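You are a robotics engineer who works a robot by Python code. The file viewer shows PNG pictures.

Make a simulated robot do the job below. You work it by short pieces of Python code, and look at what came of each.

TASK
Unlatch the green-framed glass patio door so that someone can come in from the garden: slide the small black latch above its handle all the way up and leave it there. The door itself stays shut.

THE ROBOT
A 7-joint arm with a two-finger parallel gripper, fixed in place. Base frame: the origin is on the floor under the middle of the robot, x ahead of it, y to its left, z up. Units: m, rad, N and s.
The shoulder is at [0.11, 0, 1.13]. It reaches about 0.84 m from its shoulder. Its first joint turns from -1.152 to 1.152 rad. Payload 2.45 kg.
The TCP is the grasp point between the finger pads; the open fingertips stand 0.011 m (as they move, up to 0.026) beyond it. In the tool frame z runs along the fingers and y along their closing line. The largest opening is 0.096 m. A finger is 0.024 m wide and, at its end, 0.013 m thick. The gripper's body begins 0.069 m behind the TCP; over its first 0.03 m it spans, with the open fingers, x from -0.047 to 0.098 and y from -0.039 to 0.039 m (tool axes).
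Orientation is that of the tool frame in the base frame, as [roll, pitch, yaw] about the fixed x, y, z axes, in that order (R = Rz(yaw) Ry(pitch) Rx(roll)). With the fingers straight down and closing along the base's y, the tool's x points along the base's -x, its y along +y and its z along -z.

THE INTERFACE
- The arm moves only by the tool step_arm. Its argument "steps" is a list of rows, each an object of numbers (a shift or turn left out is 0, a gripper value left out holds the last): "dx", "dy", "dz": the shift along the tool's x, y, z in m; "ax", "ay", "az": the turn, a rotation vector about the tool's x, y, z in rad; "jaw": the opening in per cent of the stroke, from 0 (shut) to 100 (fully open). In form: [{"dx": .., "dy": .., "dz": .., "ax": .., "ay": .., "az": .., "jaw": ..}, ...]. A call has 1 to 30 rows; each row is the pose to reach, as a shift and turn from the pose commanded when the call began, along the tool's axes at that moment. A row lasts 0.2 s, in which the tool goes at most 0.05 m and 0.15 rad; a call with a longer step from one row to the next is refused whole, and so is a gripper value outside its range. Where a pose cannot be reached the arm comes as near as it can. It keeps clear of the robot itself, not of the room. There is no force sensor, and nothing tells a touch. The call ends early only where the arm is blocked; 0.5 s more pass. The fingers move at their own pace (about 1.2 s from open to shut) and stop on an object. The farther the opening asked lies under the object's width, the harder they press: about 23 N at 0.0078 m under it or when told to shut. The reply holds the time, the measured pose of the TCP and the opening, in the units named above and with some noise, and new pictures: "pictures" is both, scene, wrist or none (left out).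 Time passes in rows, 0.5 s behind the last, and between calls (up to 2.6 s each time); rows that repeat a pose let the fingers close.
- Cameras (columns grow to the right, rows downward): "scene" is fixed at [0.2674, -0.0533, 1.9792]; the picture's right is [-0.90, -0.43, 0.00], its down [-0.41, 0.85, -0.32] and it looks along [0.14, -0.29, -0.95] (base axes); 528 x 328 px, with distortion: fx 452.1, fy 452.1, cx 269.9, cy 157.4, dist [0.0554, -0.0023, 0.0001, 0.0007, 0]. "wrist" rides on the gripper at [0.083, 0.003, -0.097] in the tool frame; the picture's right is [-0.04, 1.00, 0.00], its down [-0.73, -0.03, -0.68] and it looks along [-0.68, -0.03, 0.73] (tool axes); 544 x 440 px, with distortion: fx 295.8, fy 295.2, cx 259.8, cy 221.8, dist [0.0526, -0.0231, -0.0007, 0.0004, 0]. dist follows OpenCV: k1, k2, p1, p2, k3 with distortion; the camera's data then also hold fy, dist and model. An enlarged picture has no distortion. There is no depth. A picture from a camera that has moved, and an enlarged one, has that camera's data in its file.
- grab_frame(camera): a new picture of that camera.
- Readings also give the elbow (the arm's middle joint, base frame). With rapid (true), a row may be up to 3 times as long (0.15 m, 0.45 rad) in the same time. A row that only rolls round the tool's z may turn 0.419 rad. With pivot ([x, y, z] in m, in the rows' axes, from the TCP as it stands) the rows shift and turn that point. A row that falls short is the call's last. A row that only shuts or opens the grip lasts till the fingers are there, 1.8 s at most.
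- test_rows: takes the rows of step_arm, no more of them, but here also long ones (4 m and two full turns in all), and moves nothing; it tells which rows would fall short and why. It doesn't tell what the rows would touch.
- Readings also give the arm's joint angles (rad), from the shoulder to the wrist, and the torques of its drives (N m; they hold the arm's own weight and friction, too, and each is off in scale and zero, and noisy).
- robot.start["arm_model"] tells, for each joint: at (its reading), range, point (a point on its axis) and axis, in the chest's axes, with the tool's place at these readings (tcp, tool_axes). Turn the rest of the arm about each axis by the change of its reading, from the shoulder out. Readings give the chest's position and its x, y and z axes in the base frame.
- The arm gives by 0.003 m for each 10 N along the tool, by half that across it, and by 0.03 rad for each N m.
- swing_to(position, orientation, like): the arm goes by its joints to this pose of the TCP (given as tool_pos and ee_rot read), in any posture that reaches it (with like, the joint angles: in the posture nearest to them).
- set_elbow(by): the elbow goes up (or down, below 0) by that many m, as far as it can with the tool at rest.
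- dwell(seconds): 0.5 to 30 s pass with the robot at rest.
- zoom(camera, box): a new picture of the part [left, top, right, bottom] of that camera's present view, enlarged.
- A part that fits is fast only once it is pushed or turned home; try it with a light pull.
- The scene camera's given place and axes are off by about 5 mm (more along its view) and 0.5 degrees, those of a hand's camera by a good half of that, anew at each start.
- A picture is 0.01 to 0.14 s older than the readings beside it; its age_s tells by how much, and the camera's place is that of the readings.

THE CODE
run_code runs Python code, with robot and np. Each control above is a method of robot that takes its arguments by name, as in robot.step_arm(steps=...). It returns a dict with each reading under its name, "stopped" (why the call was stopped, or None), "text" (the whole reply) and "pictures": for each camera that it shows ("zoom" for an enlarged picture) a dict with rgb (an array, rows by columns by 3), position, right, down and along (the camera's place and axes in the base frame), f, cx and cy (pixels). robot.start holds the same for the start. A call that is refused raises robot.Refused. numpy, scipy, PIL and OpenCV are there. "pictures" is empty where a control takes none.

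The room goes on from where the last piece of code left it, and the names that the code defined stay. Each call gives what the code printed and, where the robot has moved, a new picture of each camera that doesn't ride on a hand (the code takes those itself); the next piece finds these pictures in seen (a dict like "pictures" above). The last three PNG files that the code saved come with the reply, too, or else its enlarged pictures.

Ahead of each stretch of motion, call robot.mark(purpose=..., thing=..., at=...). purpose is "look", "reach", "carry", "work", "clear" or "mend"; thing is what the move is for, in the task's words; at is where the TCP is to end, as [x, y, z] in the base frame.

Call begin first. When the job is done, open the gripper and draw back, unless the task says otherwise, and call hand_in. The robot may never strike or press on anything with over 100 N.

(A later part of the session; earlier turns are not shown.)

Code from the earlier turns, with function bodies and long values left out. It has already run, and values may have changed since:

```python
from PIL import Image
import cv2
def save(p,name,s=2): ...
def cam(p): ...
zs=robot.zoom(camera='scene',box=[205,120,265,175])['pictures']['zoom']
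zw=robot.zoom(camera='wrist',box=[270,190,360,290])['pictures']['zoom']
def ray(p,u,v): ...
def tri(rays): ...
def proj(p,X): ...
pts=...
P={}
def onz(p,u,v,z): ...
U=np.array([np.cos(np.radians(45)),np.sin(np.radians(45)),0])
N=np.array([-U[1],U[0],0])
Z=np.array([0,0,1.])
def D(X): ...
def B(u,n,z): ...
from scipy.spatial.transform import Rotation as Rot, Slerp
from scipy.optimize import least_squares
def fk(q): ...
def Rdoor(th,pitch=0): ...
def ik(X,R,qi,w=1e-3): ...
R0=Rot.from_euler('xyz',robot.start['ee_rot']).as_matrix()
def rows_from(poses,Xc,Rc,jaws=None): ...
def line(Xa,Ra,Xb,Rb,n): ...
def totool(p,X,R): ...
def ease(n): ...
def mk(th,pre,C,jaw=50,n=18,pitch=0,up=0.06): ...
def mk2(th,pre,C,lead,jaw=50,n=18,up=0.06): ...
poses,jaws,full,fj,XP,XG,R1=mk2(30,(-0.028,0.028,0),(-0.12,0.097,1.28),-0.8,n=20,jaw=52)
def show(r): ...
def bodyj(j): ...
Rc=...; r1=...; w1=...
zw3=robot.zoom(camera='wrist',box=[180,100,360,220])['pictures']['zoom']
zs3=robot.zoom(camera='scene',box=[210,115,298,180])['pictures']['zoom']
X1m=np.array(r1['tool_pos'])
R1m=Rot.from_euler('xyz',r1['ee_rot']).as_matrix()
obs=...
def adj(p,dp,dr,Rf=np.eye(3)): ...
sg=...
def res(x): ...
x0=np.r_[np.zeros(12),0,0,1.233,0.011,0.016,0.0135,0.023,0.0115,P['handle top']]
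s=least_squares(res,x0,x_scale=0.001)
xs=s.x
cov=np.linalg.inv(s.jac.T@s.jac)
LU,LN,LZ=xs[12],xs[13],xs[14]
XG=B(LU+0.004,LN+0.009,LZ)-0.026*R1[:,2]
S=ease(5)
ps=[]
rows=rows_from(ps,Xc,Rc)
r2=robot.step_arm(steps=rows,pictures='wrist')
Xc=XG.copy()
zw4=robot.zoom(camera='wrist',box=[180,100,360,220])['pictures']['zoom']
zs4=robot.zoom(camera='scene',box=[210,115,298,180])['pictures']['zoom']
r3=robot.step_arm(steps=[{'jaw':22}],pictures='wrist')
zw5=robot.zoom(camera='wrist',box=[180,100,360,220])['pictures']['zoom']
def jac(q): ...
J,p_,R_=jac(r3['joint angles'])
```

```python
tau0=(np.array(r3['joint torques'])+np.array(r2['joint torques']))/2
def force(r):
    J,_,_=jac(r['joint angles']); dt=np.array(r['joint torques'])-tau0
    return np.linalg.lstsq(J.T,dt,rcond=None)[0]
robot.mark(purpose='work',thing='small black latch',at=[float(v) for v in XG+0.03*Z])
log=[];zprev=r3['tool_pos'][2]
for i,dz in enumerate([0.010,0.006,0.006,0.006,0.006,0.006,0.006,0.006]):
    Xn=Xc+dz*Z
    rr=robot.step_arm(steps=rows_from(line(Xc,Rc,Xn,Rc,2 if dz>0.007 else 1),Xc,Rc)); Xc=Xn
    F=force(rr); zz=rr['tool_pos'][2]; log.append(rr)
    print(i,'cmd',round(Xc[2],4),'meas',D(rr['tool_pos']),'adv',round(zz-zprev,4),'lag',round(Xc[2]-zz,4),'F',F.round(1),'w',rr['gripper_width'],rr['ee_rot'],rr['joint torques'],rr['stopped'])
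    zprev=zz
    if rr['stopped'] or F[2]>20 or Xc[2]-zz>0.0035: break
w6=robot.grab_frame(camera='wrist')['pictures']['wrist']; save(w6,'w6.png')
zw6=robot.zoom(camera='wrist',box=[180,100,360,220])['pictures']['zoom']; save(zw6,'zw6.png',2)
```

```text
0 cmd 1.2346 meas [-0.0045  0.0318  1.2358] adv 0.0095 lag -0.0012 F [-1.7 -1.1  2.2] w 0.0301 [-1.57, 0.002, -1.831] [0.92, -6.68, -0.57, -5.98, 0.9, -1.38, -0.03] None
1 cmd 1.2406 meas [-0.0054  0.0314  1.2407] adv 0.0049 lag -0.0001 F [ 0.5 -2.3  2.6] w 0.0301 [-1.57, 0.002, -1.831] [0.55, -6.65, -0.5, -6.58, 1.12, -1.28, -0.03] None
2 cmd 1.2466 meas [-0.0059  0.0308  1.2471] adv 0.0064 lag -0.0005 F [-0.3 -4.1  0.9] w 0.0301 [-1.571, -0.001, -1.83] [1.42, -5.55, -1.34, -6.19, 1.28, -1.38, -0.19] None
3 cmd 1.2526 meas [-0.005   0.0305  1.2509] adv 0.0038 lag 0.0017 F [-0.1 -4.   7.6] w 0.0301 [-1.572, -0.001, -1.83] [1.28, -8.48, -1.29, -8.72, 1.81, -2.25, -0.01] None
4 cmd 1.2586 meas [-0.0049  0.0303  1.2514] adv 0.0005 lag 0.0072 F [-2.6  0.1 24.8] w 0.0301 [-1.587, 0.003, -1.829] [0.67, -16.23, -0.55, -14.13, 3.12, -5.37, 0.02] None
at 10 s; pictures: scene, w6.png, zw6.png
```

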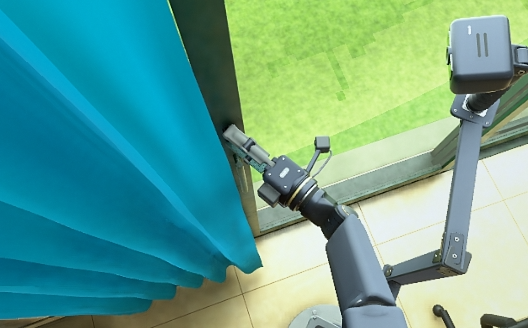

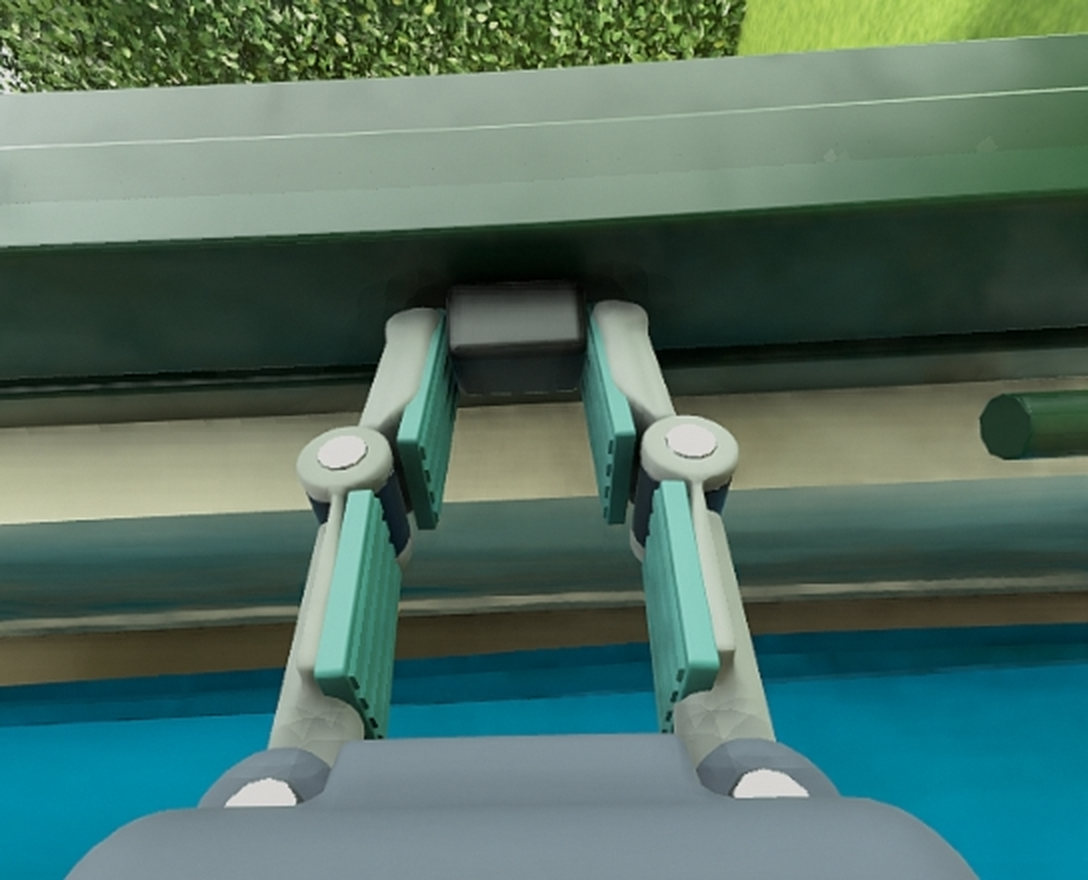

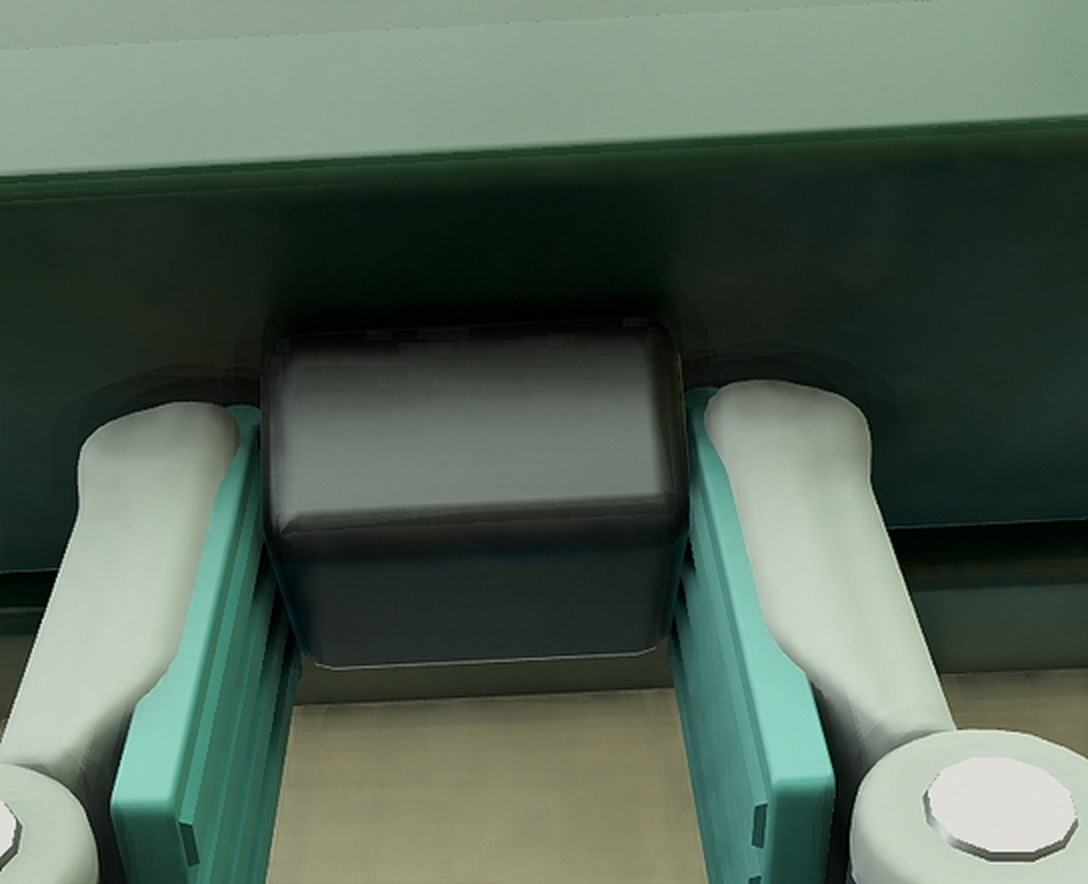

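```python
def retreat(end,pitch,th=30,n=9):
    XE=B(*end);RE=Rdoor(th,pitch);Cc=Xc-0.045*U+0.05*N
    sl=Slerp([0,1],Rot.from_matrix([Rc,RE]));S=ease(n)
    return [((1-s)**2*Xc+2*s*(1-s)*Cc+s*s*XE,sl(min(1,s*s)).as_matrix()) for s in S],[60+40*min(1,s*1.3) for s in S]
for end,pitch in (((-0.09,0.10,1.32),20),((-0.09,0.11,1.32),30),((-0.08,0.10,1.34),15),((-0.10,0.09,1.30),15)):
    ps,js=retreat(end,pitch); q=np.array(log[-1]['joint angles']);mn=9;mc=9;q4=0
    for (X,R),j in zip(ps,js):
        pb=np.array([D(X+R@b) for b in bodyj(j)]); q,e=ik(X,R,q); mc=min(mc,np.hypot(pb[:,0]-0.021,pb[:,1]-0.128).min());q4=max(q4,q[3])
    print(end,pitch,q.round(2),'end min n',pb[:,1].min().round(3),'curt',round(mc,3),'q4',round(q4,2),robot.test_rows(steps=rows_from(ps,Xc,Rc,js))['text'][:200])
```

```text
(-0.09, 0.1, 1.32) 20 [ 1.05 -0.33 -0.34  2.14 -1.94 -1.04 -0.1 ] end min n 0.055 curt 0.018 q4 2.46 every row is in reach
(-0.09, 0.11, 1.32) 30 [ 1.11 -0.34 -0.25  2.04 -2.18 -1.08  0.13] end min n 0.058 curt 0.018 q4 2.45 every row is in reach
(-0.08, 0.1, 1.34) 15 [ 1.03 -0.36 -0.34  2.16 -1.86 -1.02 -0.12] end min n 0.059 curt 0.018 q4 2.46 every row is in reach
(-0.1, 0.09, 1.3) 15 [ 1.02 -0.26 -0.42  2.21 -1.77 -1.06 -0.32] end min n 0.049 curt 0.018 q4 2.46 every row is in reach
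at 10 s; pictures: scene
```

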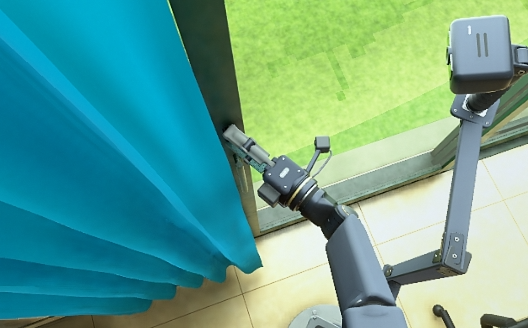

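```python
ps,js=retreat((-0.10,0.10,1.30),15)
rows=[{'jaw':60}]+rows_from(ps,Xc,Rc,js)
t=robot.test_rows(steps=rows)['text'];print(t)
if t=='every row is in reach':
    robot.mark(purpose='clear',thing='small black latch',at=[float(v) for v in ps[-1][0]])
    r7=robot.step_arm(steps=rows,pictures='wrist'); show(r7); Xc,Rc=ps[-1]
    w7=r7['pictures']['wrist']; save(w7,'w7.png')
    zs7=robot.zoom(camera='scene',box=[205,120,265,175])['pictures']['zoom']; save(zs7,'zs7.png')
    X7=np.array(r7['tool_pos']);R7=Rot.from_euler('xyz',r7['ee_rot']).as_matrix()
    c=proj(adj(w7,xs[6:9],xs[9:12],R7),B(LU,0.008,LZ+0.025));print(c)
    zw7=robot.zoom(camera='wrist',box=[int(c[0]-55),int(c[1]-45),int(c[0]+55),int(c[1]+45)])['pictures']['zoom']
    def overlay(p,pa,name):
        im=cv2.resize(p['rgb'],None,fx=2,fy=2,interpolation=cv2.INTER_CUBIC)
        for dz,col in((0,(255,0,0)),(0.025,(255,255,0))):
            for s_ in sg.values():
                uv=proj(pa,B(LU+s_[0]*xs[15],LN+s_[1]*xs[16],LZ+dz+s_[2]*xs[17]))*2
                cv2.circle(im,(int(uv[0]),int(uv[1])),4,col,-1)
        uv=proj(pa,xs[20:23])*2;cv2.circle(im,(int(uv[0]),int(uv[1])),4,(0,255,255),-1)
        Image.fromarray(im).save(name)
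    overlay(zs7,adj(zs7,xs[0:3],xs[3:6]),'zs7.png'); overlay(zw7,adj(zw7,xs[6:9],xs[9:12],R7),'zw7.png')
```

```text
every row is in reach
{'t': 13.1, 'stopped': None, 'tool_pos': [0.3134, -0.2829, 1.3], 'ee_rot': [-1.83, -0.002, -1.83], 'gripper_width': 0.0962, 'joint angles': [0.911, -0.307, -0.525, 2.234, -1.813, -1.035, -0.307], 'joint torques': [0.05, -2.93, 0.49, -5.76, 1.0, -0.44, -0.03], 'elbow': [0.0532, 0.051, 1.4454]} door coords [-0.1001  0.1009  1.3   ]
[277.19   143.6319]
at 13 s; pictures: scene, w7.png, zs7.png, zw7.png
```

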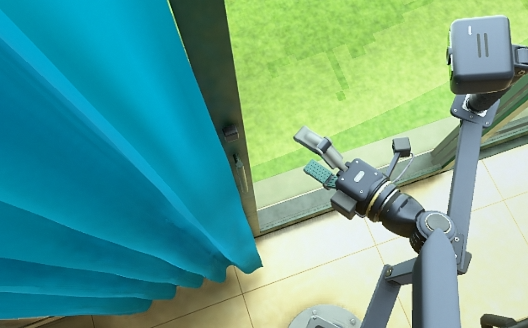

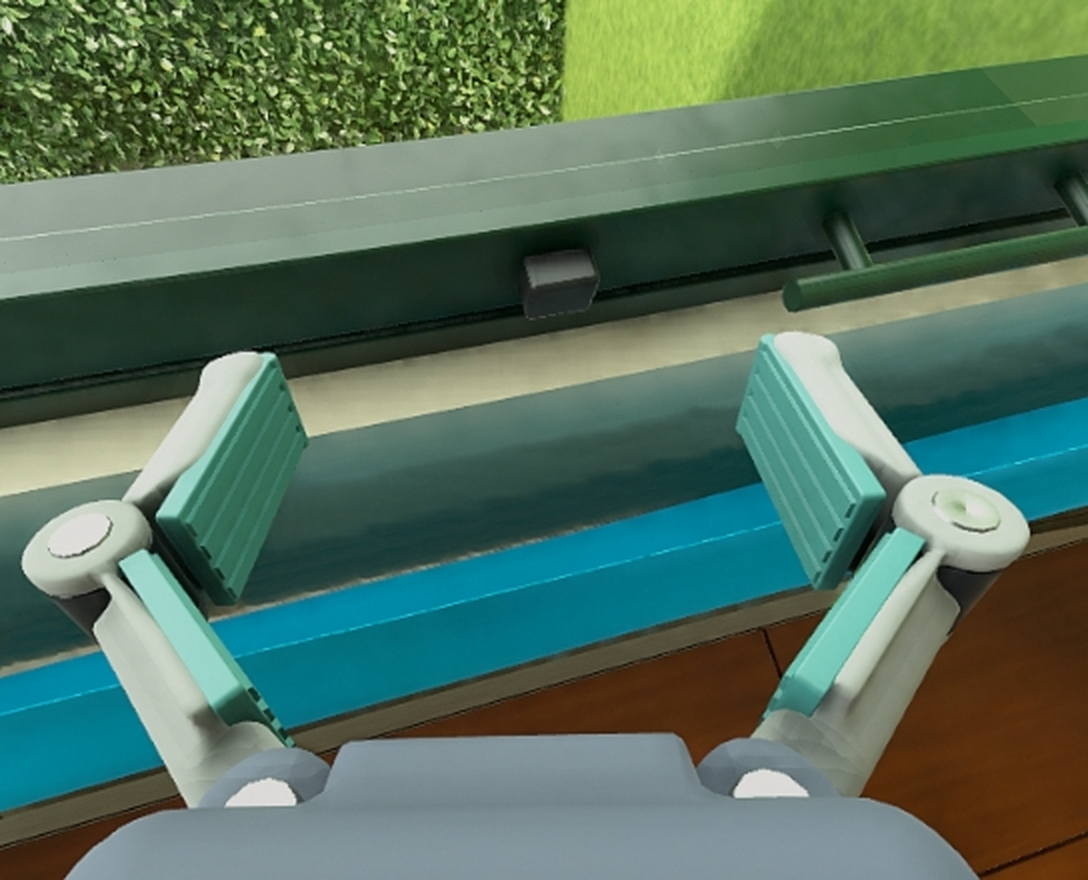

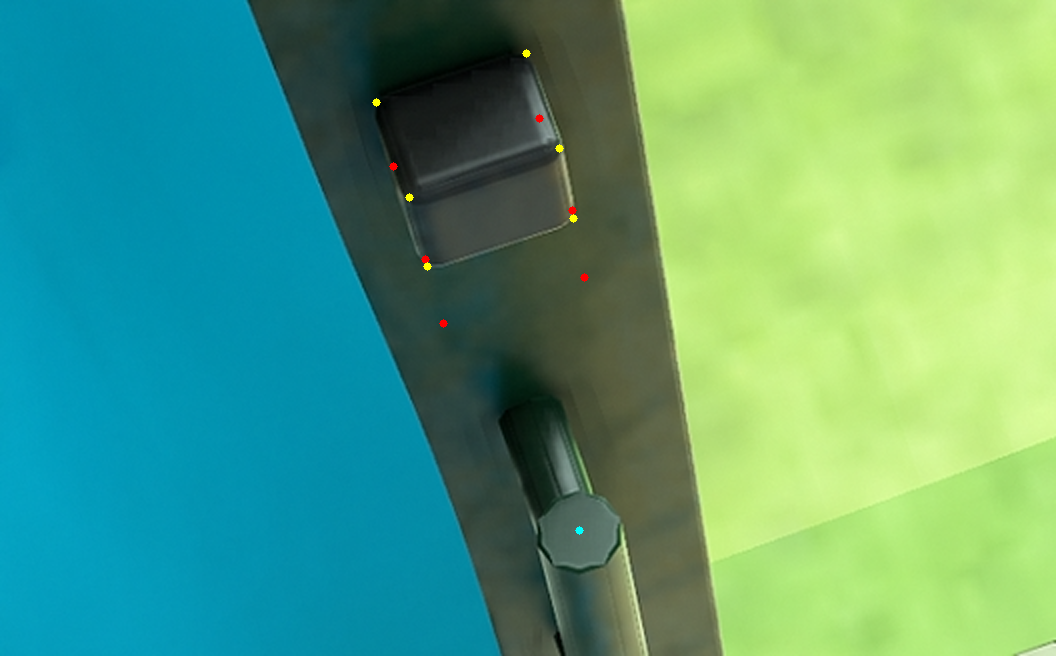

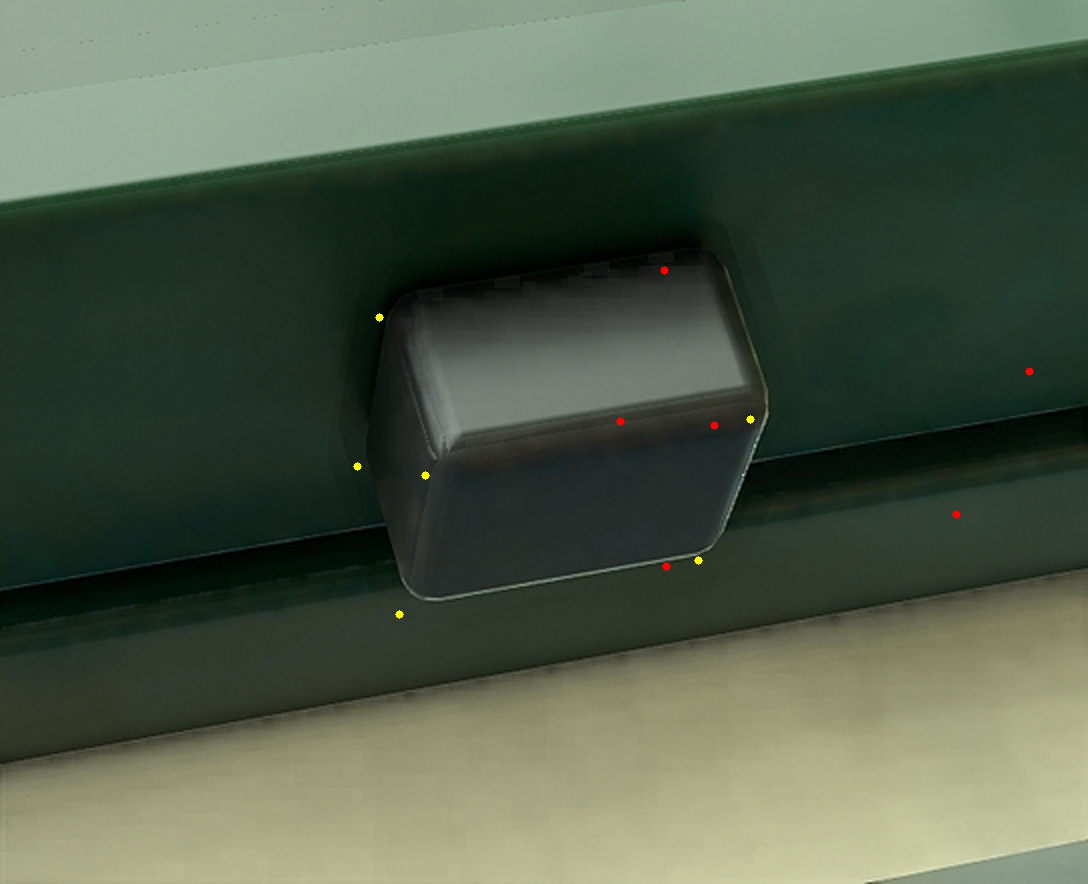

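```python
zs8=robot.zoom(camera='scene',box=[205,120,265,175])['pictures']['zoom']; overlay(zs8,adj(zs8,xs[0:3],xs[3:6]),'zs8.png')
g=lambda p:cv2.cvtColor(p['rgb'],cv2.COLOR_RGB2GRAY).astype(np.float32)
print('latch shift px',cv2.phaseCorrelate(g(zs7)[10:150,170:300],g(zs8)[10:150,170:300]))
print('handle shift px vs start',cv2.phaseCorrelate(g(zs)[190:320,240:340],g(zs8)[190:320,240:340]))
w8=robot.grab_frame(camera='wrist')['pictures']['wrist']
print('wrist latch shift px',cv2.phaseCorrelate(g(w7)[115:170,250:310],g(w8)[115:170,250:310]))
```

```text
latch shift px ((0.48247772477891715, -0.0018639399759621256), 0.9874499184113962)
handle shift px vs start ((0.0809208765876761, 0.4367755281473791), 0.9641875675342702)
wrist latch shift px ((0.025707690941409567, 0.0002565970829202513), 0.9890302315685484)
at 13 s; pictures: zs8.png
```

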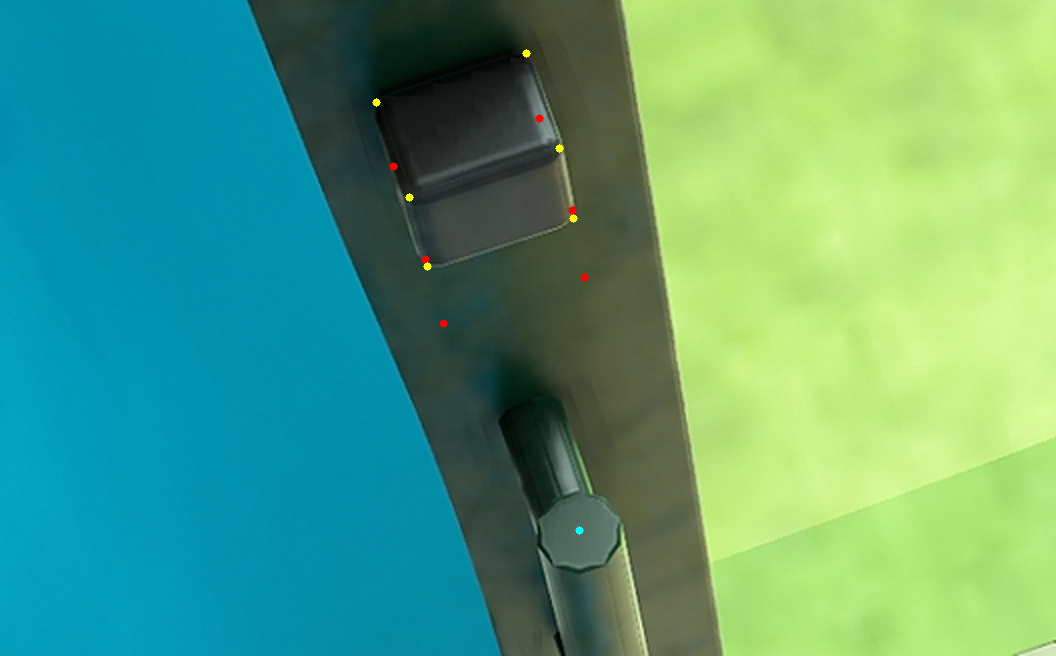

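Request:
hand_in()

```text
Handed in.
```

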